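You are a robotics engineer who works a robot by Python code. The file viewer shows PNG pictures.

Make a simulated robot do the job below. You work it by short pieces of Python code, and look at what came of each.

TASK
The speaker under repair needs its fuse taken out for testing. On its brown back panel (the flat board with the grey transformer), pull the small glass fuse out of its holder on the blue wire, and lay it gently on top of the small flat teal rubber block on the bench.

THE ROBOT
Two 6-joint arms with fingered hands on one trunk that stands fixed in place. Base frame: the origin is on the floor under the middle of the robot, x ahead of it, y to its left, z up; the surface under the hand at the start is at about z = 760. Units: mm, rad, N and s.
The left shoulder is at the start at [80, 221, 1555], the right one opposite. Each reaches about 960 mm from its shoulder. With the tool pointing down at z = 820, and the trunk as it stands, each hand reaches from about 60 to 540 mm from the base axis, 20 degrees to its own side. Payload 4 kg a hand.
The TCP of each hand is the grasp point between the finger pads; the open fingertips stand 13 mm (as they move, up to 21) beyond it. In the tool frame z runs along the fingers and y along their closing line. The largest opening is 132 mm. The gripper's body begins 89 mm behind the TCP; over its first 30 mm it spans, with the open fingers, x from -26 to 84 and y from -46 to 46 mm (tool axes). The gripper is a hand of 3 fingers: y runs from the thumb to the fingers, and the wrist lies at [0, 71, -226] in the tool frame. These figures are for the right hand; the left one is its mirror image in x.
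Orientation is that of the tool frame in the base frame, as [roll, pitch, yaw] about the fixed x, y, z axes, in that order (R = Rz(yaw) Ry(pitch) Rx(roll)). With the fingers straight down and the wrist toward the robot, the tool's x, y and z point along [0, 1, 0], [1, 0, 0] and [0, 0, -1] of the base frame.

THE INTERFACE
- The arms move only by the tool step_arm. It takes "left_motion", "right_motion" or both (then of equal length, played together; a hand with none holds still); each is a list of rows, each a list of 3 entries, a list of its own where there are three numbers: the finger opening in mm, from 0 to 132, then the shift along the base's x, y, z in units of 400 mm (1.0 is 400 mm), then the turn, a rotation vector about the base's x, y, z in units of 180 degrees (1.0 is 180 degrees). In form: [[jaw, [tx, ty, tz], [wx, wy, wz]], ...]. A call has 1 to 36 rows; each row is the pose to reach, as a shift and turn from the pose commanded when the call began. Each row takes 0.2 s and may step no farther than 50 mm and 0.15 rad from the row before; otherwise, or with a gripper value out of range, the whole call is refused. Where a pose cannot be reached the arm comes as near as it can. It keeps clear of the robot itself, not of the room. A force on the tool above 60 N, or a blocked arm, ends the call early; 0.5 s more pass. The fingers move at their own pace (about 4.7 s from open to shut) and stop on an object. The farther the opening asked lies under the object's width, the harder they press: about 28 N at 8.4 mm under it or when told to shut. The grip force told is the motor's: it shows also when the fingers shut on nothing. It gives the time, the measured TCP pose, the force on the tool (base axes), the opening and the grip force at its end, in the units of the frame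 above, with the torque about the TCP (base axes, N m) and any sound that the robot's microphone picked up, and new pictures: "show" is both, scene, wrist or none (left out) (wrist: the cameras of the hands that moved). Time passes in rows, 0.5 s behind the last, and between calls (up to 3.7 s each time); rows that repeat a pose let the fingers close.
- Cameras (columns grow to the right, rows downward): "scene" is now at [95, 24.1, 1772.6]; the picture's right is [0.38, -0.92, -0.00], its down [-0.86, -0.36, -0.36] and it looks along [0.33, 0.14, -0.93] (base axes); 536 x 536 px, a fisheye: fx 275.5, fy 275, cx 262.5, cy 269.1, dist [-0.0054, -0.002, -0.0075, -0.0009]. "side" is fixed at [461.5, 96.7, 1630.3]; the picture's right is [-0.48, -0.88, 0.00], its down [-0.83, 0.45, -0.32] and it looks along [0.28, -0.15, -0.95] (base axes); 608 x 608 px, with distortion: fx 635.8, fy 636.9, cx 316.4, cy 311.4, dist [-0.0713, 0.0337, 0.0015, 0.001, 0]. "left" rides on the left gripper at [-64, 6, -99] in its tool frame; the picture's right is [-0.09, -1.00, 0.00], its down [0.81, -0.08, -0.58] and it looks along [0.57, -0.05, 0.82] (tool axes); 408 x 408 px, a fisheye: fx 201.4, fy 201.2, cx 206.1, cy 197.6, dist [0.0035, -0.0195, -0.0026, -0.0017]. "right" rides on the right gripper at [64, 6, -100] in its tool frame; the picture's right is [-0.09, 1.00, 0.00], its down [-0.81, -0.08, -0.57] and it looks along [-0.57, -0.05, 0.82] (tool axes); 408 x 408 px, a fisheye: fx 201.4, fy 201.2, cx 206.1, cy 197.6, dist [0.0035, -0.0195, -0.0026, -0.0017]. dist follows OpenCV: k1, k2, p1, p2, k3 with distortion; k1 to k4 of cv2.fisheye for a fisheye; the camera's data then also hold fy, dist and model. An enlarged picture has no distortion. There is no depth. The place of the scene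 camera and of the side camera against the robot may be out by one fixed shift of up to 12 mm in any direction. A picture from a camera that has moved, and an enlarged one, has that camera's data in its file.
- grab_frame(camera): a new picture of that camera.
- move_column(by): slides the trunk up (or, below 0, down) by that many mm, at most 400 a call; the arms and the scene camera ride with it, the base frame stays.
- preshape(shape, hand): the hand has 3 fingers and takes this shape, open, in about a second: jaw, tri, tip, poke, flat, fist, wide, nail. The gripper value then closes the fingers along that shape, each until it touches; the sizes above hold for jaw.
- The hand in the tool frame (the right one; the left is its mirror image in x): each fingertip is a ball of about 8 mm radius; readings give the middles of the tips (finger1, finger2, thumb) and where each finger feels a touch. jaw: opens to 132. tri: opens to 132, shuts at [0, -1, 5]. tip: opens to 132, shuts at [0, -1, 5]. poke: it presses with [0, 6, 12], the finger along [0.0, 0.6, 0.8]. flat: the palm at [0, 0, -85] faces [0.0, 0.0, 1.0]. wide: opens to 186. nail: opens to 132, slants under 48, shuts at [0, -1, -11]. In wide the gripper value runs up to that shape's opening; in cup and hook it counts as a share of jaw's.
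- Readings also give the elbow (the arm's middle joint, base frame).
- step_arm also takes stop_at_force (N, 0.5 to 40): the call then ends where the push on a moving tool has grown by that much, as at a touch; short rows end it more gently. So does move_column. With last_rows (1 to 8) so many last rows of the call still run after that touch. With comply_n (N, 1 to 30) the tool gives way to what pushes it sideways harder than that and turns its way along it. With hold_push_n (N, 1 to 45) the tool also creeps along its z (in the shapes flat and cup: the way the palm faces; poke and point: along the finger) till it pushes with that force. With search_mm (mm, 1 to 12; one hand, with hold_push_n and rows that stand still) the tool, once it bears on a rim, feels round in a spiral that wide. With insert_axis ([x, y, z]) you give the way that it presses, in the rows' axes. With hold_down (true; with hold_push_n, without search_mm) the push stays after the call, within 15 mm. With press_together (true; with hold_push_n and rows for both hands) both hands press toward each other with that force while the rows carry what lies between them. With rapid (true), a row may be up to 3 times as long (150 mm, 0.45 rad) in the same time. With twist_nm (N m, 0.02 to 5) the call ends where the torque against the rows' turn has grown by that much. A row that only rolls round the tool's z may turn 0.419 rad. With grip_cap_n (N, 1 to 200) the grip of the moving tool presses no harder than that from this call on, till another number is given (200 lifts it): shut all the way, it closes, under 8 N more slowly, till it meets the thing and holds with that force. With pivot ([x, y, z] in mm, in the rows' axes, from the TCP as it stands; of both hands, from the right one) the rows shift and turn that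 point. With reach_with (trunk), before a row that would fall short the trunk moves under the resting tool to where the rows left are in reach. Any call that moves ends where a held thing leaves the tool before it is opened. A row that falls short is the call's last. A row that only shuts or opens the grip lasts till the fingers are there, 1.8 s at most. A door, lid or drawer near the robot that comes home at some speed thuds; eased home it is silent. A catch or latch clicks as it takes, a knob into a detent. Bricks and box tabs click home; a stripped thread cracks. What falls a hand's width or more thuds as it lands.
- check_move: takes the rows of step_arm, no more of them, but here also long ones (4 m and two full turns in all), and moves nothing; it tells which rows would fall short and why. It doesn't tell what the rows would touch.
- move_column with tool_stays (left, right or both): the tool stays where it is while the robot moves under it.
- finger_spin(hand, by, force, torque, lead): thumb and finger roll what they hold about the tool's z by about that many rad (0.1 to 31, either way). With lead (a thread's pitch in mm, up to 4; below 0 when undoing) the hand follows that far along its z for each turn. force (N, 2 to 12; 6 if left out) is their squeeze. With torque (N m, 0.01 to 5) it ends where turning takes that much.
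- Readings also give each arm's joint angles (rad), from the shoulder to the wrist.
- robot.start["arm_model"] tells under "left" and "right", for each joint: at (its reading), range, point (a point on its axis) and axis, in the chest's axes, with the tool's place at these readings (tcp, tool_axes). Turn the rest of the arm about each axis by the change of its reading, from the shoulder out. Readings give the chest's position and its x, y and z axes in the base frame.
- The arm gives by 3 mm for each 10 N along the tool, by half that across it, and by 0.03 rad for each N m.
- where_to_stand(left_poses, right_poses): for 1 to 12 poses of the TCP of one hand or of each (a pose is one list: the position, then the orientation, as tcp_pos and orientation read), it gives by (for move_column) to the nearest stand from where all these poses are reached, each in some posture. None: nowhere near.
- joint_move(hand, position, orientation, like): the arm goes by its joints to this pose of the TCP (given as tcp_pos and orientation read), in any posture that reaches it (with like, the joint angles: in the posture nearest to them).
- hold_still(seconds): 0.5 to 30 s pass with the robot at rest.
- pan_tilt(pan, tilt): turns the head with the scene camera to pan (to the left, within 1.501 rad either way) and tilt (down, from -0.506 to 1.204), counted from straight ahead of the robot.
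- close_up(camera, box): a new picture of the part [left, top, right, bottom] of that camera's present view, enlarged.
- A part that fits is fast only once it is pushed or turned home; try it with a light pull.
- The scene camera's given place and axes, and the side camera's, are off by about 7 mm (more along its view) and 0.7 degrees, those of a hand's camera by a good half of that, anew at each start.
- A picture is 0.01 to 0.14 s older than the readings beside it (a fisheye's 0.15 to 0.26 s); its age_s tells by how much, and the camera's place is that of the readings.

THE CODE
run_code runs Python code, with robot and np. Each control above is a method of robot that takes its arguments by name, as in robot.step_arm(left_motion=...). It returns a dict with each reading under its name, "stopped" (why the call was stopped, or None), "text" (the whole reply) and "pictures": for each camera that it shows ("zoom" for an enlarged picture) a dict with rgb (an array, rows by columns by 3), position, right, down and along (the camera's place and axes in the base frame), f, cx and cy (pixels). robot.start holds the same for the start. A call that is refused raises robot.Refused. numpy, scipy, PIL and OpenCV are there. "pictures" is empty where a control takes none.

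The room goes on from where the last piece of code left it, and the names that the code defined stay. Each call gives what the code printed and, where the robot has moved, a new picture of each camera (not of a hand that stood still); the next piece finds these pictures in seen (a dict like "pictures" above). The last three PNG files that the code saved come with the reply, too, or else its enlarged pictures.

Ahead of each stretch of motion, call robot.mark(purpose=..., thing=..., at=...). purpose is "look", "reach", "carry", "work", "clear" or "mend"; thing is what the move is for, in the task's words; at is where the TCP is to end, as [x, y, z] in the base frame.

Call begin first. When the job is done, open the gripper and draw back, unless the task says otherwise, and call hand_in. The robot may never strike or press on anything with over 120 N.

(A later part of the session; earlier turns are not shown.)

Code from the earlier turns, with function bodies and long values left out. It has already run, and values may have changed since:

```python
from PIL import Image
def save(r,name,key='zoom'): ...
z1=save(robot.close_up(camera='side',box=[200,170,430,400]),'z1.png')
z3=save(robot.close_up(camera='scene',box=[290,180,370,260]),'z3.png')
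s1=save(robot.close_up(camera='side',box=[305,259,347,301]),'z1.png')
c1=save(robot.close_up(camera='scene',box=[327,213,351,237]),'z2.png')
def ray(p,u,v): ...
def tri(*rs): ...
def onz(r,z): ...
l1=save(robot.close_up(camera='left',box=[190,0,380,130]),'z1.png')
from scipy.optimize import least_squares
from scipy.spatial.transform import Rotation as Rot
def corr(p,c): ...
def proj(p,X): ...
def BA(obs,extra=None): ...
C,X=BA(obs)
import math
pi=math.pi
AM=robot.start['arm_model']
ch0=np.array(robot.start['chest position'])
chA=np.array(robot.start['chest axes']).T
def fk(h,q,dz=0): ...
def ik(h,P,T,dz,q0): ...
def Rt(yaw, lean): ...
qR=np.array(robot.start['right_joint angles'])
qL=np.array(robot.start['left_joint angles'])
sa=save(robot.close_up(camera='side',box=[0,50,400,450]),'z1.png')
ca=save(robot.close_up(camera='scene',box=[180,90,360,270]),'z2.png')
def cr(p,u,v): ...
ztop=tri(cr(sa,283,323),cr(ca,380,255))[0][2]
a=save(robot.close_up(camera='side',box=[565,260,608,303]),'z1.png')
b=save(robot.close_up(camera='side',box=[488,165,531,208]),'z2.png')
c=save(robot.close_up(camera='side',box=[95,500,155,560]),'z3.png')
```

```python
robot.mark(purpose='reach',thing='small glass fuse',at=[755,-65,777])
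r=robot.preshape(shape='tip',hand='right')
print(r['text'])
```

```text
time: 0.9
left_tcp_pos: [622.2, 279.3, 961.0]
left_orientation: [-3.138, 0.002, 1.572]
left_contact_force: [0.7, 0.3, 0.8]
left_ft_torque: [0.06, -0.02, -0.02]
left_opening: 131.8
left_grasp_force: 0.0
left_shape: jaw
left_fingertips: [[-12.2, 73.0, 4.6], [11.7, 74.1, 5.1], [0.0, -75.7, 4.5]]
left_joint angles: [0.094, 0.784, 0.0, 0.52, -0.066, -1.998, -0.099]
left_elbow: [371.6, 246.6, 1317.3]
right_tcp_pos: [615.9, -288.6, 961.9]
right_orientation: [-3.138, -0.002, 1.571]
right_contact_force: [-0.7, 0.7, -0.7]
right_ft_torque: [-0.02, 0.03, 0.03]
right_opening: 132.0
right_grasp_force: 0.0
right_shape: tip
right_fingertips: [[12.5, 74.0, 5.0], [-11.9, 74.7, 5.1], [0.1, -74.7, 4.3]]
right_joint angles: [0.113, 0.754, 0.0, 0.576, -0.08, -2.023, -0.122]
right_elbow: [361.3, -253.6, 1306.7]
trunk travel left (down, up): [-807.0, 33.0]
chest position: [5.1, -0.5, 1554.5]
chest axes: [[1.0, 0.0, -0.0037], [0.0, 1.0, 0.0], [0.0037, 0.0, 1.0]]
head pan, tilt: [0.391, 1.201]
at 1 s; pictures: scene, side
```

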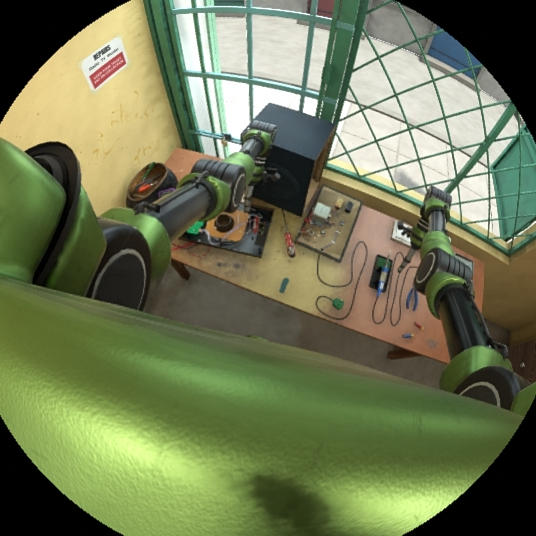

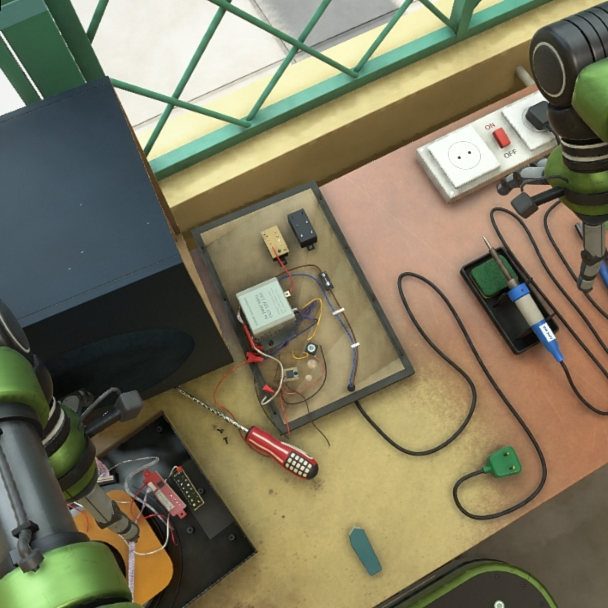

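```python
last=r
def pose(r,h): return np.array(r[h+'_tcp_pos'],float),Rot.from_euler('xyz',r[h+'_orientation']).as_matrix()
for P in ([660,-130,960],[680,-110,970],[700,-90,990]):
    q=qR
    for dz in (0,-100,-200,-300,-380,-420):
        q,e=ik('right',np.array(P),Rt(-0.066,0),dz,[-0.13,0.8,0,0.8,0.7,-1.5,1.8]); print(P,dz,q.round(2),round(e,1))
for P,pit in (([600,290,1000],0.6),([600,290,1000],0.8),([580,290,980],0.8),([600,290,980],0.9)):
    T=Rot.from_euler('y',-pit).as_matrix()@Rt(pi/2,0)
    for dz in (0,-200,-380,-420):
        q,e=ik('left',np.array(P),T,dz,[0.1,0.2,0,1.6,0,-1.6,0]); print(P,pit,dz,q.round(2),round(e,1),fk('left',q,dz)[2][3].round(),fk('left',q,dz)[2][5].round())
```

```text
[660, -130, 960] 0 [-0.04  0.6   0.    0.85  0.7  -1.41  1.57] 0.0
[660, -130, 960] -100 [-0.04  0.57  0.    1.19  0.7  -1.65  1.77] 0.0
[660, -130, 960] -200 [-0.04  0.63  0.    1.38  0.73 -1.84  1.94] 0.0
[660, -130, 960] -300 [-0.04  0.75  0.    1.48  0.78 -2.    2.1 ] 0.0
[660, -130, 960] -380 [-0.02  0.84  0.    1.53  0.85 -2.01  2.23] 24.4
[660, -130, 960] -420 [-0.01  0.9   0.    1.53  0.9  -2.01  2.29] 35.1
[680, -110, 970] 0 [-0.07  0.68  0.    0.73  0.71 -1.36  1.57] 0.0
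[680, -110, 970] -100 [-0.07  0.64  0.    1.1   0.69 -1.61  1.78] 0.0
[680, -110, 970] -200 [-0.07  0.7   0.    1.29  0.71 -1.81  1.94] 0.0
[680, -110, 970] -300 [-0.07  0.81  0.    1.39  0.76 -1.96  2.09] 0.0
[680, -110, 970] -380 [-0.06  0.93  0.    1.41  0.82 -2.01  2.21] 14.0
[680, -110, 970] -420 [-0.05  0.99  0.    1.41  0.85 -2.01  2.27] 24.6
[700, -90, 990] 0 [-0.1   0.77  0.    0.62  0.71 -1.33  1.58] 0.0
[700, -90, 990] -100 [-0.1   0.72  0.    1.02  0.69 -1.59  1.8 ] 0.0
[700, -90, 990] -200 [-0.1   0.78  0.    1.2   0.71 -1.78  1.96] 0.0
[700, -90, 990] -300 [-0.1   0.9   0.    1.28  0.74 -1.93  2.1 ] 0.0
[700, -90, 990] -380 [-0.1   1.02  0.    1.28  0.79 -2.01  2.2 ] 4.5
[700, -90, 990] -420 [-0.09  1.09  0.    1.26  0.81 -2.01  2.25] 14.3
[600, 290, 1000] 0.6 0 [ 0.15  0.21  0.    1.56 -0.02 -1.87 -0.16] 0.0 [ 192.  238. 1195.] [ 531.  290. 1226.]
[600, 290, 1000] 0.6 -200 [ 0.16  0.18  0.    2.03 -0.01 -2.01 -0.16] 67.4 [182. 237. 993.] [ 475.  284. 1167.]
[600, 290, 1000] 0.6 -380 [ 0.17  0.26  0.    2.28  0.01 -2.01 -0.16] 141.0 [212. 242. 823.] [ 432.  279. 1085.]
[600, 290, 1000] 0.6 -420 [ 0.17  0.31  0.    2.31  0.02 -2.01 -0.15] 156.7 [226. 245. 788.] [ 427.  279. 1066.]
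[600, 290, 1000] 0.8 0 [ 0.17  0.09  0.    1.66  0.02 -1.65 -0.17] 0.0 [ 149.  232. 1184.] [ 487.  290. 1208.]
[600, 290, 1000] 0.8 -200 [ 0.17  0.17  0.    2.08  0.03 -2.01 -0.16] 31.8 [177. 237. 991.] [ 463.  287. 1176.]
[600, 290, 1000] 0.8 -380 [ 0.18  0.26  0.    2.32  0.06 -2.01 -0.14] 105.0 [211. 244. 822.] [ 421.  283. 1092.]
[600, 290, 1000] 0.8 -420 [ 0.18  0.3   0.    2.35  0.07 -2.01 -0.13] 120.6 [225. 248. 788.] [ 416.  283. 1073.]
[580, 290, 980] 0.8 0 [ 0.18  0.03  0.    1.67  0.02 -1.6  -0.18] 0.0 [ 129.  229. 1181.] [ 467.  290. 1188.]
[580, 290, 980] 0.8 -200 [ 0.18  0.11  0.    2.11  0.03 -2.01 -0.17] 25.4 [157. 234. 986.] [ 447.  287. 1163.]
[580, 290, 980] 0.8 -380 [ 0.19  0.19  0.    2.37  0.06 -2.01 -0.15] 99.7 [184. 240. 813.] [ 400.  282. 1078.]
[580, 290, 980] 0.8 -420 [ 0.19  0.23  0.    2.41  0.07 -2.01 -0.14] 115.7 [198. 243. 778.] [ 394.  282. 1058.]
[600, 290, 980] 0.9 0 [ 0.18  0.03  0.    1.63  0.04 -1.47 -0.18] 0.0 [ 129.  229. 1181.] [ 467.  290. 1176.]
[600, 290, 980] 0.9 -200 [ 0.18  0.16  0.    2.07  0.04 -2.01 -0.16] 5.5 [174. 237. 990.] [ 463.  289. 1170.]
[600, 290, 980] 0.9 -380 [ 0.19  0.24  0.    2.32  0.07 -2.01 -0.13] 79.0 [204. 244. 820.] [ 419.  284. 1085.]
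[600, 290, 980] 0.9 -420 [ 0.19  0.28  0.    2.35  0.08 -2.01 -0.13] 94.7 [217. 247. 785.] [ 413.  284. 1066.]
at 1 s; pictures: none, as the robot has not moved
```

```python
print('tube top',tri(cr(ca,149,415),cr(l1,66,394)))
for P,pit in (([600,290,1000],1.3),([600,290,1000],1.4),([610,285,990],1.3)):
    T=Rot.from_euler('y',-pit).as_matrix()@Rt(pi/2,0)
    for dz in (0,-200,-330,-380,-420):
        q,e=ik('left',np.array(P),T,dz,[0.1,0.2,0,1.6,0,-1.6,0]); print(P,pit,dz,q.round(2),round(e,1),fk('left',q,dz)[2][3].round(),fk('left',q,dz)[2][5].round())
def ease(n):
    t=np.arange(1,n+1)/n; return 0.5*t+0.5*(0.5-0.5*np.cos(pi*t))
def rows(P0,T0,P1,T1,n,jaw):
    w=Rot.from_matrix(T1@T0.T).as_rotvec(); d=np.array(P1)-np.array(P0)
    return [[float(jaw),(d*s/400).tolist(),(w*s/pi).tolist()] for s in ease(n)]
PL,TL=pose(last,'left'); PR,TR=pose(last,'right')
PL1=np.array([600,290,1000.]); TL1=Rot.from_euler('y',-1.35).as_matrix()@Rt(pi/2,0)
PR1=np.array([690,-95,945.]); TR1=Rt(-0.066,0)
mL=rows(PL,TL,PL1,TL1,20,132); mR=rows(PR,TR,PR1,TR1,20,20)
print(robot.check_move(left_motion=mL,right_motion=mR)['text'])
for dz in (0,-200,-350,-380): print(ik('right',PR1,TR1,dz,[-0.13,0.8,0,0.8,0.7,-1.5,1.8]))
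```

```text
tube top (array([542.217, 384.943, 826.835]), [0.5676212243758811, 0.5676212243760155])
[600, 290, 1000] 1.3 0 [ 0.21 -0.13  0.    1.67  0.15 -0.95 -0.26] 0.0 [  69.  218. 1178.] [ 402.  290. 1128.]
[600, 290, 1000] 1.3 -200 [ 0.21 -0.05  0.    2.18  0.12 -1.54 -0.18] 0.0 [ 99. 225. 978.] [ 402.  290. 1128.]
[600, 290, 1000] 1.3 -330 [ 0.21  0.19  0.    2.36  0.13 -1.96 -0.13] 0.0 [186. 243. 864.] [ 402.  290. 1128.]
[600, 290, 1000] 1.3 -380 [ 0.21  0.26  0.    2.41  0.14 -2.01 -0.11] 14.5 [210. 249. 822.] [ 396.  289. 1109.]
[600, 290, 1000] 1.3 -420 [ 0.22  0.31  0.    2.43  0.15 -2.01 -0.1 ] 30.1 [226. 253. 789.] [ 391.  289. 1089.]
[600, 290, 1000] 1.4 0 [ 0.22 -0.15  0.    1.63  0.2  -0.8  -0.31] 0.0 [  61.  216. 1178.] [ 390.  290. 1108.]
[600, 290, 1000] 1.4 -200 [ 0.22 -0.1   0.    2.17  0.14 -1.38 -0.2 ] 0.0 [ 79. 220. 978.] [ 390.  290. 1108.]
[600, 290, 1000] 1.4 -330 [ 0.22  0.12  0.    2.38  0.15 -1.81 -0.14] 0.0 [160. 238. 857.] [ 390.  290. 1108.]
[600, 290, 1000] 1.4 -380 [ 0.22  0.25  0.    2.42  0.15 -1.98 -0.11] 0.0 [205. 249. 821.] [ 390.  290. 1108.]
[600, 290, 1000] 1.4 -420 [ 0.22  0.31  0.    2.45  0.17 -2.01 -0.09] 11.9 [226. 254. 789.] [ 386.  290. 1092.]
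[610, 285, 990] 1.3 0 [ 0.19 -0.1   0.    1.61  0.14 -0.92 -0.24] 0.0 [  79.  220. 1178.] [ 412.  285. 1118.]
[610, 285, 990] 1.3 -200 [ 0.19 -0.04  0.    2.14  0.11 -1.51 -0.17] 0.0 [103. 225. 979.] [ 412.  285. 1118.]
[610, 285, 990] 1.3 -330 [ 0.19  0.19  0.    2.33  0.12 -1.92 -0.12] 0.0 [185. 241. 863.] [ 412.  285. 1118.]
[610, 285, 990] 1.3 -380 [ 0.19  0.27  0.    2.37  0.12 -2.01 -0.1 ] 9.1 [215. 247. 824.] [ 408.  285. 1107.]
[610, 285, 990] 1.3 -420 [ 0.2   0.32  0.    2.4   0.13 -2.01 -0.09] 24.6 [230. 250. 790.] [ 403.  284. 1086.]
left hand would fall short: row 2, 3, 4, 5, 6, 7 (row 2: joint 5 at its end (1 is at the shoulder); short by 4.0 mm and 0.052 rad; another posture of the arm reaches the last pose; with reach_with the robot looks for a place from which the rows are in reach)
right hand would fall short: row 7, 8, 9, 10, 11 (row 7: the arm is stretched; short by 11.0 mm and 0.087 rad; another posture of the arm reaches the last pose; with reach_with the robot looks for a place from which the rows are in reach)
left fingertips at the last pose, as now bent (base frame): [[618.0, 276.0, 1073.0], [618.0, 300.0, 1073.0], [585.0, 289.0, 927.0]]
right fingertips at the last pose, as now bent (base frame): [[695.0, -170.0, 941.0], [672.0, -169.0, 941.0], [693.0, -21.0, 941.0]]
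(array([-0.092,  0.85 ,  0.   ,  0.331,  0.758, -1.176,  1.426]), np.float64(2.2154595884904689e-13))
(array([-0.092,  0.709,  0.   ,  1.194,  0.698, -1.726,  1.904]), np.float64(2.9877671982368386e-13))
(array([-0.092,  0.879,  0.   ,  1.339,  0.757, -1.962,  2.121]), np.float64(5.814215981965652e-13))
(array([-0.092,  0.926,  0.   ,  1.344,  0.773, -2.   ,  2.16 ]), np.float64(2.648368334440253e-13))
at 1 s; pictures: scene, side
```

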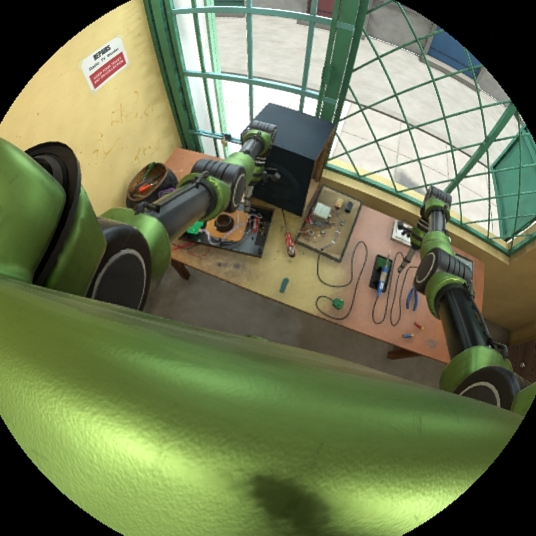

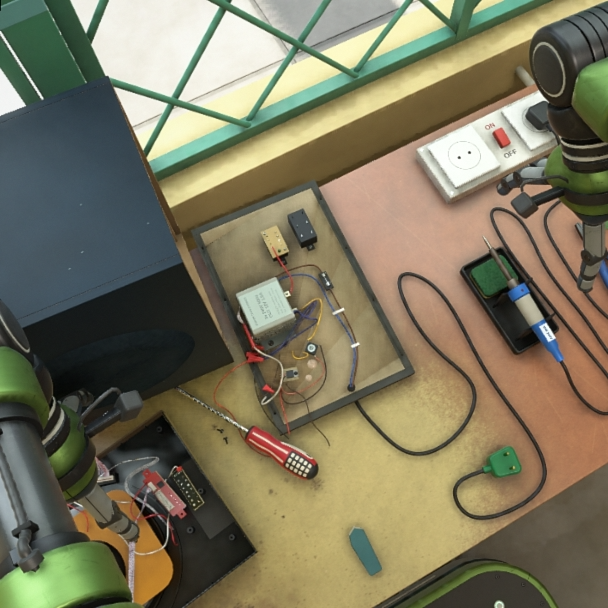

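```python
def jrows(h,q0,P1,T1,dz,n,jaw,seed,r):
    P0,T0=pose(r,h); q1,e=ik(h,P1,T1,dz,seed)
    Pf,Tf,_=fk(h,q0,dz); off=P0-Pf; out=[]; log=[]
    for s in ease(n):
        q=q0+(q1-q0)*s; P,T,_=fk(h,q,dz); P=P+off*(1-s)
        out.append([float(jaw),((P-P0)/400).tolist(),(Rot.from_matrix(T@T0.T).as_rotvec()/pi).tolist()])
        log.append(np.r_[P,P+T@[0,82,5],P+T@[0,-84,5]])
    return out,np.array(log),q1
qL=np.array(last['left_joint angles']); qR=np.array(last['right_joint angles'])
PL1=np.array([600,290,980.]); TL1=Rot.from_euler('y',-1.4).as_matrix()@Rt(pi/2,0)
PR1=np.array([690,-90,950.])
mL,lg,q=jrows('left',qL,PL1,TL1,0,20,132,[0.1,0.2,0,1.6,0,-1.6,0],last); print(lg[::2].round(),q)
print(ik('left',PL1,TL1,-380,q))
mR,lg,q=jrows('right',qR,PR1,TR1,0,20,20,[-0.13,0.8,0,0.8,0.7,-1.5,1.8],last); print(lg[::2].round(),q)
print(robot.check_move(left_motion=mL,right_motion=mR)['text'])
```

```text
[[ 625.  279.  952.  707.  279.  950.  541.  279.  944.]
 [ 632.  278.  931.  713.  278.  938.  549.  278.  914.]
 [ 639.  278.  909.  719.  277.  927.  559.  277.  881.]
 [ 645.  277.  892.  722.  277.  922.  571.  276.  852.]
 [ 649.  277.  884.  719.  277.  927.  583.  276.  832.]
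 [ 648.  278.  887.  709.  279.  942.  592.  276.  824.]
 [ 641.  280.  902.  692.  282.  966.  598.  278.  830.]
 [ 631.  283.  923.  670.  284.  995.  599.  281.  845.]
 [ 618.  286.  948.  648.  287. 1025.  597.  285.  867.]
 [ 605.  289.  971.  627.  289. 1050.  593.  288.  887.]] [ 0.221 -0.138  0.     1.555  0.212 -0.738 -0.328]
(array([ 0.221,  0.195,  0.   ,  2.407,  0.15 , -1.909, -0.12 ]), np.float64(5.1280964938189695e-11))
[[ 621. -285.  960.  703. -287.  957.  537. -282.  953.]
 [ 635. -274.  956.  716. -284.  957.  552. -263.  944.]
 [ 651. -259.  952.  730. -279.  958.  571. -238.  935.]
 [ 666. -240.  949.  740. -273.  960.  592. -206.  927.]
 [ 679. -218.  946.  744. -265.  960.  614. -170.  923.]
 [ 687. -193.  945.  741. -254.  959.  634. -132.  922.]
 [ 692. -168.  945.  730. -239.  955.  653.  -95.  925.]
 [ 693. -142.  946.  716. -220.  951.  669.  -62.  930.]
 [ 692. -118.  947.  702. -199.  948.  682.  -35.  936.]
 [ 691.  -98.  949.  689. -180.  946.  692.  -14.  942.]] [-0.1    0.819  0.     0.41   0.746 -1.206  1.467]
every row is in reach
left fingertips at the last pose, as now bent (base frame): [[614.0, 276.0, 1054.0], [614.0, 300.0, 1054.0], [588.0, 289.0, 907.0]]
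right fingertips at the last pose, as now bent (base frame): [[695.0, -165.0, 946.0], [672.0, -164.0, 946.0], [693.0, -16.0, 946.0]]
at 1 s; pictures: scene, side
```

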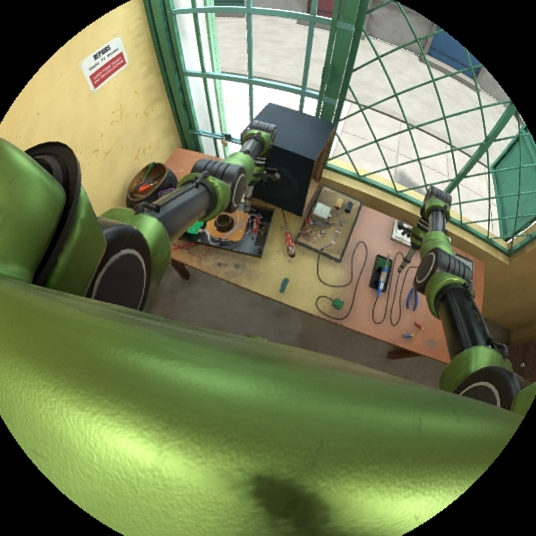

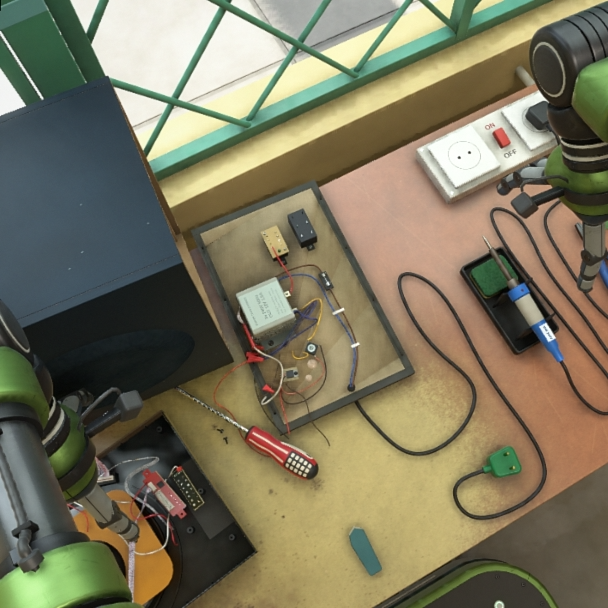

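```python
def rowsb(P0,T0,P1,T1,n,jaw,bump):
    w=Rot.from_matrix(T1@T0.T).as_rotvec(); d=np.array(P1)-np.array(P0)
    return [[float(jaw),((d*s+np.array(bump)*6.75*s*(1-s)**2)/400).tolist(),(w*s/pi).tolist()] for s in ease(n)]
for b in ([0,0,-10],[0,0,-18],[0,0,-26]):
    m=rowsb(PL,TL,PL1,TL1,20,132,b)
    print(b,robot.check_move(left_motion=m,right_motion=mR)['text'].split('\n')[0])
```

```text
[0, 0, -10] every row is in reach
[0, 0, -18] every row is in reach
[0, 0, -26] every row is in reach
at 1 s; pictures: scene, side
```

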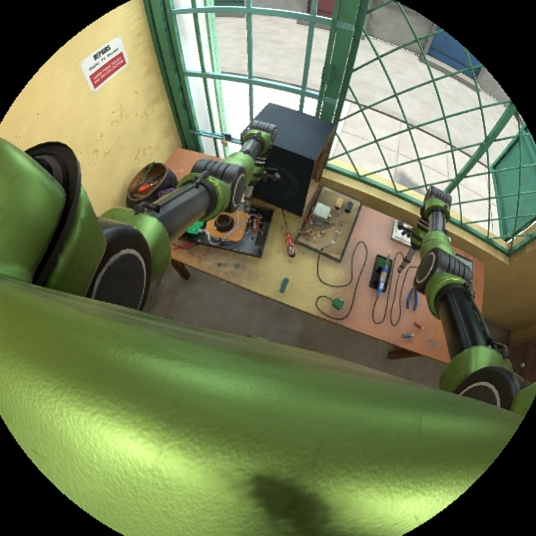

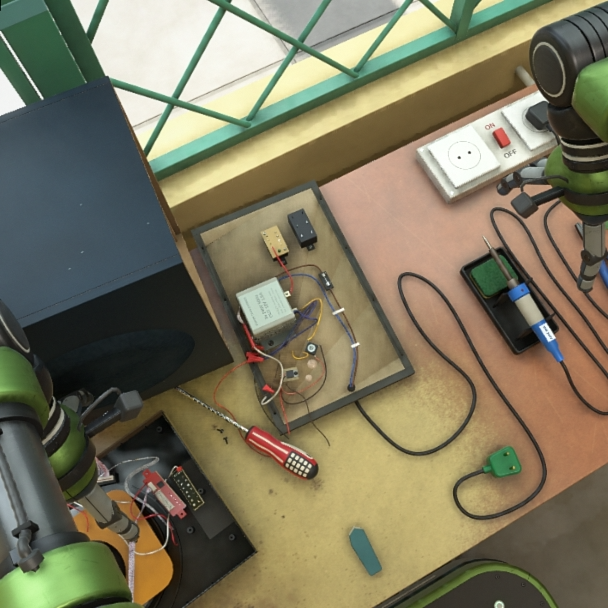

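```python
mL=rowsb(PL,TL,PL1,TL1,20,132,[0,0,-12])
for x in mR: x[0]=15.0
robot.mark(purpose='reach',thing='small glass fuse',at=[755,-65,777])
last=robot.step_arm(left_motion=mL,right_motion=mR)
print(last['text'])
```

```text
time: 6.1
left_tcp_pos: [597.5, 287.9, 981.3]
left_orientation: [1.74, 0.001, 1.567]
left_contact_force: [-0.5, -1.2, 0.2]
left_ft_torque: [-0.04, 0.03, -0.03]
left_opening: 131.8
left_grasp_force: 0.2
left_shape: jaw
left_fingertips: [[-12.2, 73.0, 4.6], [11.7, 74.1, 5.1], [0.0, -75.7, 4.5]]
left_joint angles: [0.218, -0.157, 0.0, 1.581, 0.211, -0.742, -0.325]
left_elbow: [57.7, 215.7, 1179.6]
right_tcp_pos: [691.0, -90.7, 948.3]
right_orientation: [3.135, 0.005, -0.065]
right_contact_force: [0.4, -0.1, -0.8]
right_ft_torque: [0.0, 0.0, -0.01]
right_opening: 15.0
right_grasp_force: 0.1
right_shape: tip
right_fingertips: [[12.3, 15.0, 4.4], [-12.0, 14.5, 5.2], [0.1, -15.9, 4.2]]
right_joint angles: [-0.101, 0.792, 0.0, 0.466, 0.731, -1.229, 1.492]
right_elbow: [372.3, -193.5, 1318.2]
left joints allow a turn about the tool's z of: [2.618, -2.967]
right joints allow a turn about the tool's z of: [1.222, 0.0]
trunk travel left (down, up): [-807.0, 33.0]
chest position: [4.1, -0.9, 1554.9]
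chest axes: [[1.0, 0.0, -0.0026], [0.0, 1.0, -0.0004], [0.0026, 0.0004, 1.0]]
head pan, tilt: [0.391, 1.201]
at 6 s; pictures: scene, right, left, side
```

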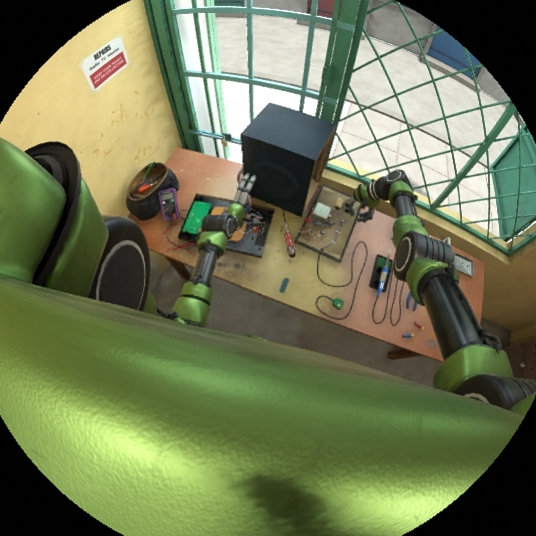

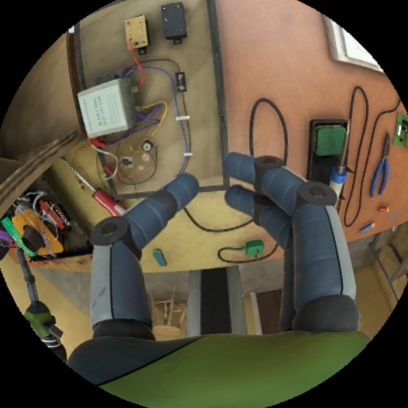

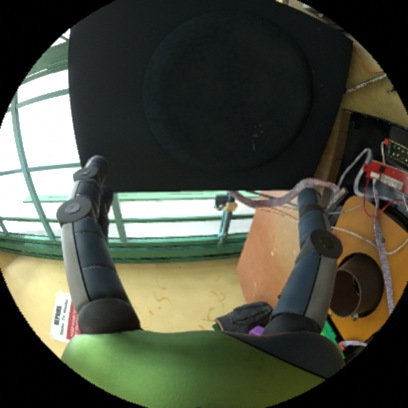

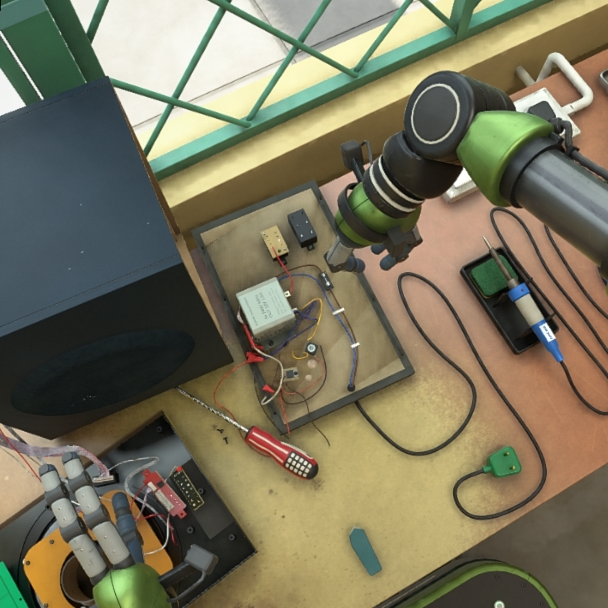

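```python
ra=save(robot.close_up(camera='right',box=[150,50,212,112]),'z1.png'); ra['cam']='right'
rb=save(robot.close_up(camera='right',box=[120,125,280,285]),'z2.png'); rb['cam']='right'
sb=save(robot.close_up(camera='side',box=[310,205,420,315]),'z3.png'); sb['cam']='side'
poseA=pose(last,'right'); tipsA=np.array(last['right_fingertips'])
for z in (ra,rb,sb): print({k:(v if k!='rgb' else v.shape) for k,v in z.items()})
def grasp(F,psi,finger,sgn,tilt,dy=17.0):
    # F fuse centre, psi yaw of the fuse axis; sgn=+1: thumb at the near end
    th=np.array([0.1,-dy-0.5,4.2]); f=np.array([12.3,dy-0.5,4.4]) if finger==1 else np.array([-12.0,dy-0.5,5.2])
    u=(f-th)/np.linalg.norm(f-th); z=np.array([0,0,1.]); z=z-u*(u@z); z/=np.linalg.norm(z)
    A=np.array([u,np.cross(z,u),z]).T
    a=np.array([math.cos(psi),math.sin(psi),0]); Z=Rot.from_rotvec(a*tilt).apply([0,0,-1.]); U=sgn*a
    B=np.array([U,np.cross(Z,U),Z]).T
    T=B@A.T; P=np.array(F)-T@((f+th)/2)
    other=np.array([-12.0,dy,5.2]) if finger==1 else np.array([12.3,dy,4.4])
    return P,T,P+T@other-F
for sgn in (1,-1):
  for finger in (1,2):
    for tilt in (-0.45,0.45):
      P,T,o=grasp([755,-65,771],-0.066,finger,sgn,tilt)
      if o[2]<0: continue
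      print('sgn',sgn,'finger',finger,'tilt',tilt,'other',o.round(1),'eul',Rot.from_matrix(T).as_euler('xyz').round(2))
      for dz in (-200,-300,-400,-500):
        best=min([ik('right',P,T,dz,s) for s in ([-0.13,0.8,0,0.8,0.7,-1.5,1.8],[-0.13,0.8,0,0.8,0.3,-1.9,0.3],[-0.13,0.6,0,1.2,0.3,-1.0,2.9],[-0.13,0.6,0,1.2,-0.3,-1.0,-2.7])],key=lambda t:t[1])
        print('   ',dz,best[0].round(2),round(best[1],1))
```

```text
{'position': array([ 755.6,  -98.7, 1048.4]), 'right': array([-0.158, -0.987,  0.007]), 'down': array([-0.805,  0.133,  0.579]), 'along': array([-0.572,  0.086, -0.816]), 'f': 833.0, 'cx': 337.8, 'cy': 785.5, 'age_s': 0.2, 'rgb': (408, 408, 3), 'cam': 'right'}
{'position': array([ 755.6,  -98.7, 1048.4]), 'right': array([-0.158, -0.987,  0.007]), 'down': array([-0.805,  0.133,  0.579]), 'along': array([-0.572,  0.086, -0.816]), 'f': 451.6, 'cx': 221.3, 'cy': 182.6, 'age_s': 0.2, 'rgb': (408, 408, 3), 'cam': 'right'}
{'position': array([ 461.5,   96.7, 1630.3]), 'right': array([-0.475, -0.88 ,  0.   ]), 'down': array([-0.834,  0.45 , -0.32 ]), 'along': array([ 0.281, -0.152, -0.948]), 'f': 3501.9, 'cx': 35.4, 'cy': 587.8, 'age_s': 0.063, 'rgb': (608, 608, 3), 'cam': 'side'}
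sgn 1 finger 1 tilt -0.45 other [  8.9 -21.7   9.3] eul [2.97 0.42 1.13]
    -200 [-0.29  1.01  0.    0.21  0.08 -1.57  0.75] 90.1
    -300 [-0.29  1.14  0.    0.21  0.07 -1.77  0.79] 64.6
    -400 [-0.3   1.27  0.    0.21  0.07 -1.96  0.82] 47.6
    -500 [-0.3   1.48  0.    0.03  0.07 -2.01  0.84] 41.0
sgn 1 finger 2 tilt 0.45 other [11.7 19.8 10.6] eul [ 2.96 -0.41  1.88]
    -200 [-0.12  0.99  0.    0.21  0.25 -1.56 -0.29] 65.1
    -300 [-0.11  1.12  0.    0.21  0.26 -1.78 -0.28] 37.9
    -400 [-0.11  1.25  0.    0.21  0.28 -1.98 -0.25] 19.5
    -500 [-0.11  1.47  0.    0.03  0.29 -2.01 -0.25] 16.4
sgn -1 finger 1 tilt 0.45 other [-8.9 21.7  9.3] eul [ 2.97  0.42 -2.02]
    -200 [-0.14  0.79  0.    0.51  0.02 -0.64 -2.45] 0.0
    -300 [-0.14  0.7   0.    0.99  0.01 -1.02 -2.44] 0.0
    -400 [-0.14  0.74  0.    1.2   0.01 -1.28 -2.44] 0.0
    -500 [-0.14  0.85  0.    1.3   0.01 -1.49 -2.43] 0.0
sgn -1 finger 2 tilt -0.45 other [-11.7 -19.8  10.6] eul [ 2.96 -0.41 -1.26]
    -200 [-0.35  0.96  0.    0.21 -0.6  -0.64 -2.83] 25.7
    -300 [-0.36  0.99  0.    0.43 -0.49 -0.95 -3.  ] 1.8
    -400 [-0.35  0.89  0.    0.93 -0.34 -1.29  3.  ] 16.5
    -500 [-0.36  1.    0.    1.   -0.38 -1.47  3.  ] 3.1
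at 6 s; pictures: z1.png, z2.png, z3.png
```

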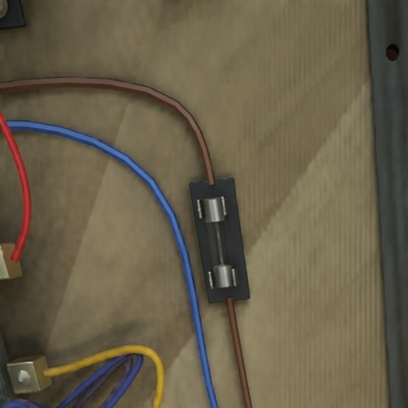

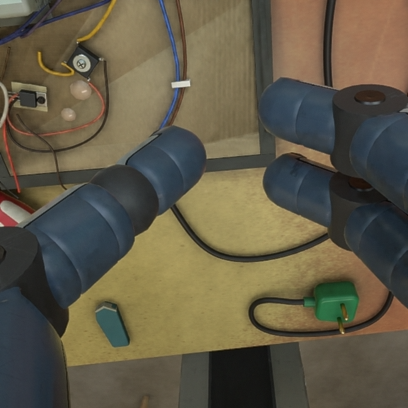

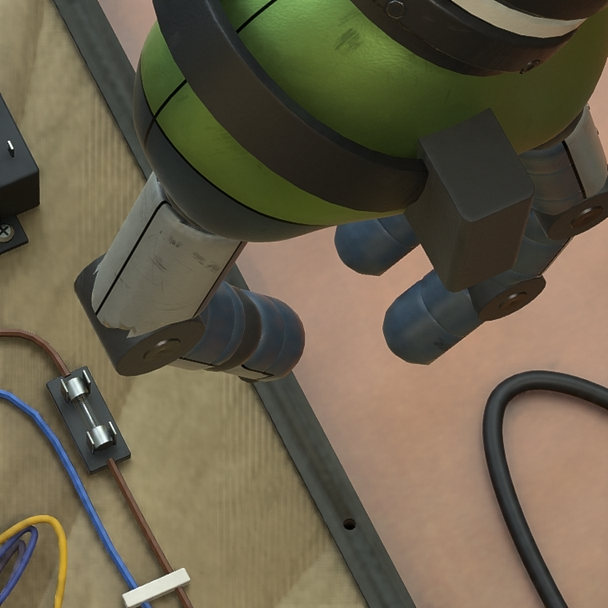

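```python
from PIL import ImageDraw
def show(p,name,box=None,scale=2,pts=(),circ=(),grid=None):
    im=Image.fromarray(np.array(p['rgb']).astype(np.uint8))
    if box is None: box=(0,0,im.width,im.height)
    im=im.crop(box).resize((int((box[2]-box[0])*scale),int((box[3]-box[1])*scale)),Image.BICUBIC)
    d=ImageDraw.Draw(im); f=lambda u,v:((u+0.5-box[0])*scale,(v+0.5-box[1])*scale)
    if grid:
        for u in range(-(-box[0]//grid)*grid,box[2],grid):
            x,_=f(u,0); d.line([x,0,x,8],fill='yellow'); d.text((x+2,8),str(u),fill='yellow')
        for v in range(-(-box[1]//grid)*grid,box[3],grid):
            _,y=f(0,v); d.line([0,y,8,y],fill='yellow'); d.text((10,y-5),str(v),fill='yellow')
    for u,v in pts:
        x,y=f(u,v); d.ellipse([x-1.5,y-1.5,x+1.5,y+1.5],fill='red')
    for pl in circ: d.line([f(u,v) for u,v in pl],fill='lime')
    im.save(name)
def ball(p,c,r=8):
    d=c-p['position']; D=np.linalg.norm(d); d=d/D; a=np.cross(d,p['right']); a/=np.linalg.norm(a); b=np.cross(d,a)
    cc=c-d*r*r/D; rr=r*math.sqrt(1-r*r/D/D)
    return [proj(p,cc+rr*(a*math.cos(t)+b*math.sin(t))) for t in np.linspace(0,2*pi,49)]
rc=save(robot.close_up(camera='right',box=[165,140,265,240]),'z1.png'); rc['cam']='right'
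W=[poseA[0]+poseA[1]@t for t in tipsA]
show(rc,'z1.png',scale=2.4,circ=[ball(rc,w) for w in W],grid=20)
sbc=corr(sb,C['side'])
show(sb,'z2.png',box=(200,170,480,420),scale=3.5,circ=[ball(sbc,w) for w in W],grid=20)
show(ra,'z3.png',box=(150,165,290,315),scale=6,grid=10)
for tilt in (0.05,0,-0.05,-0.1,-0.2):
    P,T,o=grasp([755,-65,771],-0.066,2,-1,tilt)
    print('tilt',tilt,'other',o.round(1),'eul',Rot.from_matrix(T).as_euler('xyz').round(2))
    for dz in (-200,-250,-300,-350):
        a=ik('right',P,T,dz,[-0.13,0.6,0,1.2,0.3,-1.0,2.7]); b=ik('right',P+[0,0,80],T,dz,a[0])
        print('   ',dz,a[0].round(2),round(a[1],1),b[0].round(2),round(b[1],1))
```

```text
tilt 0.05 other [-11.9 -22.3  -0.6] eul [ 3.13  0.06 -1.29]
    -200 [-0.19  0.88  0.    0.37  0.18 -0.57  2.96] 0.0 [-0.18  0.75  0.    0.86  0.15 -0.93  3.  ] 4.9
    -250 [-0.19  0.77  0.    0.74  0.15 -0.83  3.  ] 2.4 [-0.18  0.75  0.    1.    0.15 -1.07  3.  ] 8.7
    -300 [-0.18  0.75  0.    0.92  0.15 -0.99  3.  ] 6.5 [-0.18  0.78  0.    1.1   0.15 -1.2   3.  ] 12.1
    -350 [-0.18  0.76  0.    1.04  0.15 -1.12  3.  ] 10.1 [-0.18  0.82  0.    1.17  0.15 -1.31  3.  ] 15.3
tilt 0 other [-11.9 -22.3   0.6] eul [ 3.12  0.01 -1.3 ]
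    -200 [-0.21  0.99  0.    0.15  0.11 -0.47  3.  ] 0.0 [-0.2   0.76  0.    0.84  0.11 -0.93  3.  ] 7.8
    -250 [-0.2   0.78  0.    0.71  0.11 -0.83  3.  ] 5.9 [-0.2   0.76  0.    0.99  0.11 -1.08  3.  ] 10.4
    -300 [-0.2   0.76  0.    0.9   0.11 -1.    3.  ] 8.9 [-0.2   0.78  0.    1.09  0.1  -1.21  3.  ] 12.8
    -350 [-0.2   0.77  0.    1.03  0.11 -1.13  3.  ] 11.4 [-0.2   0.83  0.    1.16  0.1  -1.32  3.  ] 14.9
tilt -0.05 other [-11.9 -22.3   1.7] eul [ 3.1  -0.04 -1.29]
    -200 [-0.22  1.02  0.    0.1   0.07 -0.45  3.  ] 5.8 [-0.22  1.17  0.    0.03  0.07 -0.62  3.  ] 23.2
    -250 [-0.21  0.8   0.    0.69  0.06 -0.83  3.  ] 9.5 [-0.21  0.77  0.    0.97  0.06 -1.09  3.  ] 12.1
    -300 [-0.21  0.77  0.    0.89  0.06 -1.    3.  ] 11.2 [-0.21  0.79  0.    1.08  0.05 -1.22  3.  ] 13.4
    -350 [-0.21  0.78  0.    1.02  0.06 -1.14  3.  ] 12.6 [-0.22  0.84  0.    1.15  0.05 -1.33  3.  ] 14.4
tilt -0.1 other [-11.8 -22.2   2.9] eul [ 3.08 -0.08 -1.29]
    -200 [-0.22  1.    0.    0.13  0.04 -0.48  3.  ] 11.9 [-0.22  1.17  0.    0.03  0.03 -0.63  3.  ] 23.7
    -250 [-0.23  0.81  0.    0.67  0.02 -0.84  3.  ] 13.0 [-0.23  0.78  0.    0.96  0.01 -1.09  3.  ] 13.8
    -300 [-0.23  0.78  0.    0.87  0.01 -1.01  3.  ] 13.6 [-0.23  0.8   0.    1.06  0.   -1.22  3.  ] 13.9
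    -350 [-0.23  0.79  0.    1.    0.01 -1.15  3.  ] 13.9 [-0.23  0.84  0.    1.13 -0.01 -1.34  3.  ] 13.9
tilt -0.2 other [-11.8 -21.8   5.2] eul [ 3.05 -0.18 -1.29]
    -200 [-0.24  0.93  0.    0.29 -0.04 -0.58  3.  ] 23.3 [-0.25  0.81  0.    0.77 -0.07 -0.96  3.  ] 19.1
    -250 [-0.25  0.83  0.    0.63 -0.06 -0.85  3.  ] 20.4 [-0.26  0.8   0.    0.92 -0.08 -1.11  3.  ] 17.1
    -300 [-0.26  0.8   0.    0.84 -0.08 -1.02  3.  ] 18.4 [-0.27  0.82  0.    1.03 -0.1  -1.23  3.  ] 15.1
    -350 [-0.26  0.81  0.    0.97 -0.09 -1.16  3.  ] 16.3 [-0.27  0.86  0.    1.1  -0.11 -1.34  3.  ] 12.9
at 6 s; pictures: z1.png, z2.png, z3.png
```

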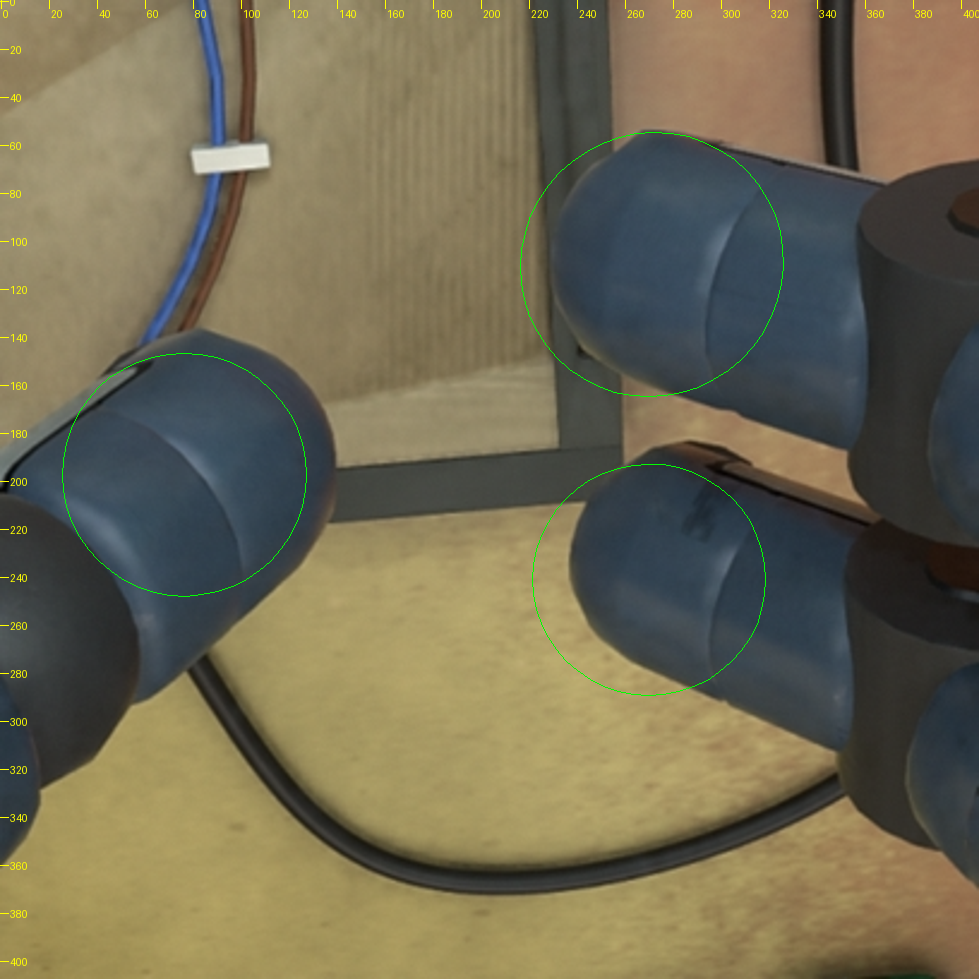

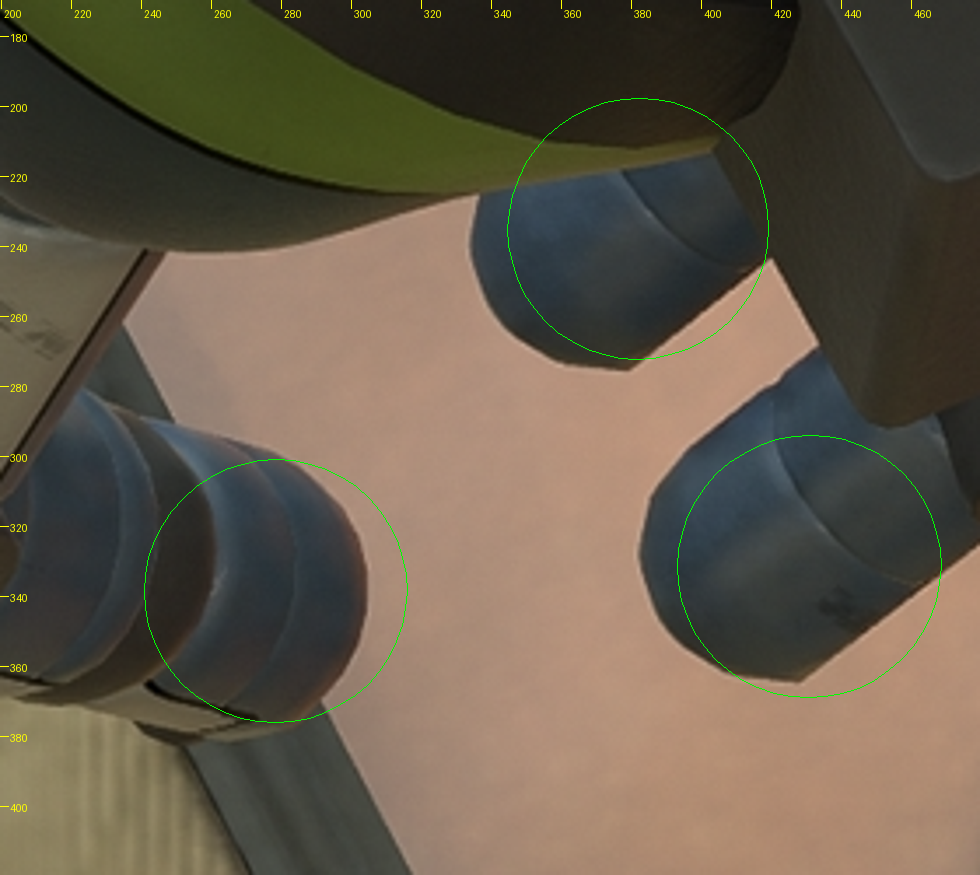

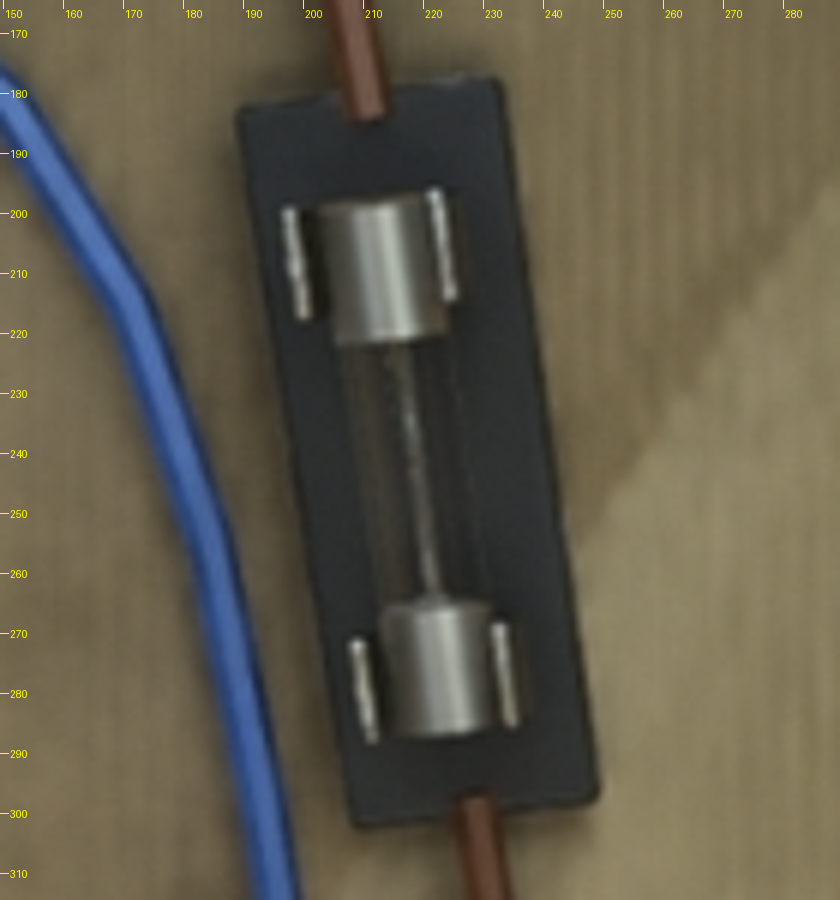

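```python
show(s1,'z1.png',box=(180,160,440,480),scale=3.2,grid=20)
rd=save(robot.close_up(camera='right',box=[128,226,192,290]),'z2.png'); rd['cam']='right'
show(rd,'z2.png',box=(120,110,290,290),scale=5,grid=10)
re_=save(robot.close_up(camera='right',box=[90,0,260,200]),'z3.png'); re_['cam']='right'
show(re_,'z3.png',scale=2.5,grid=20)
```

```text
at 6 s; pictures: z1.png, z2.png, z3.png
```

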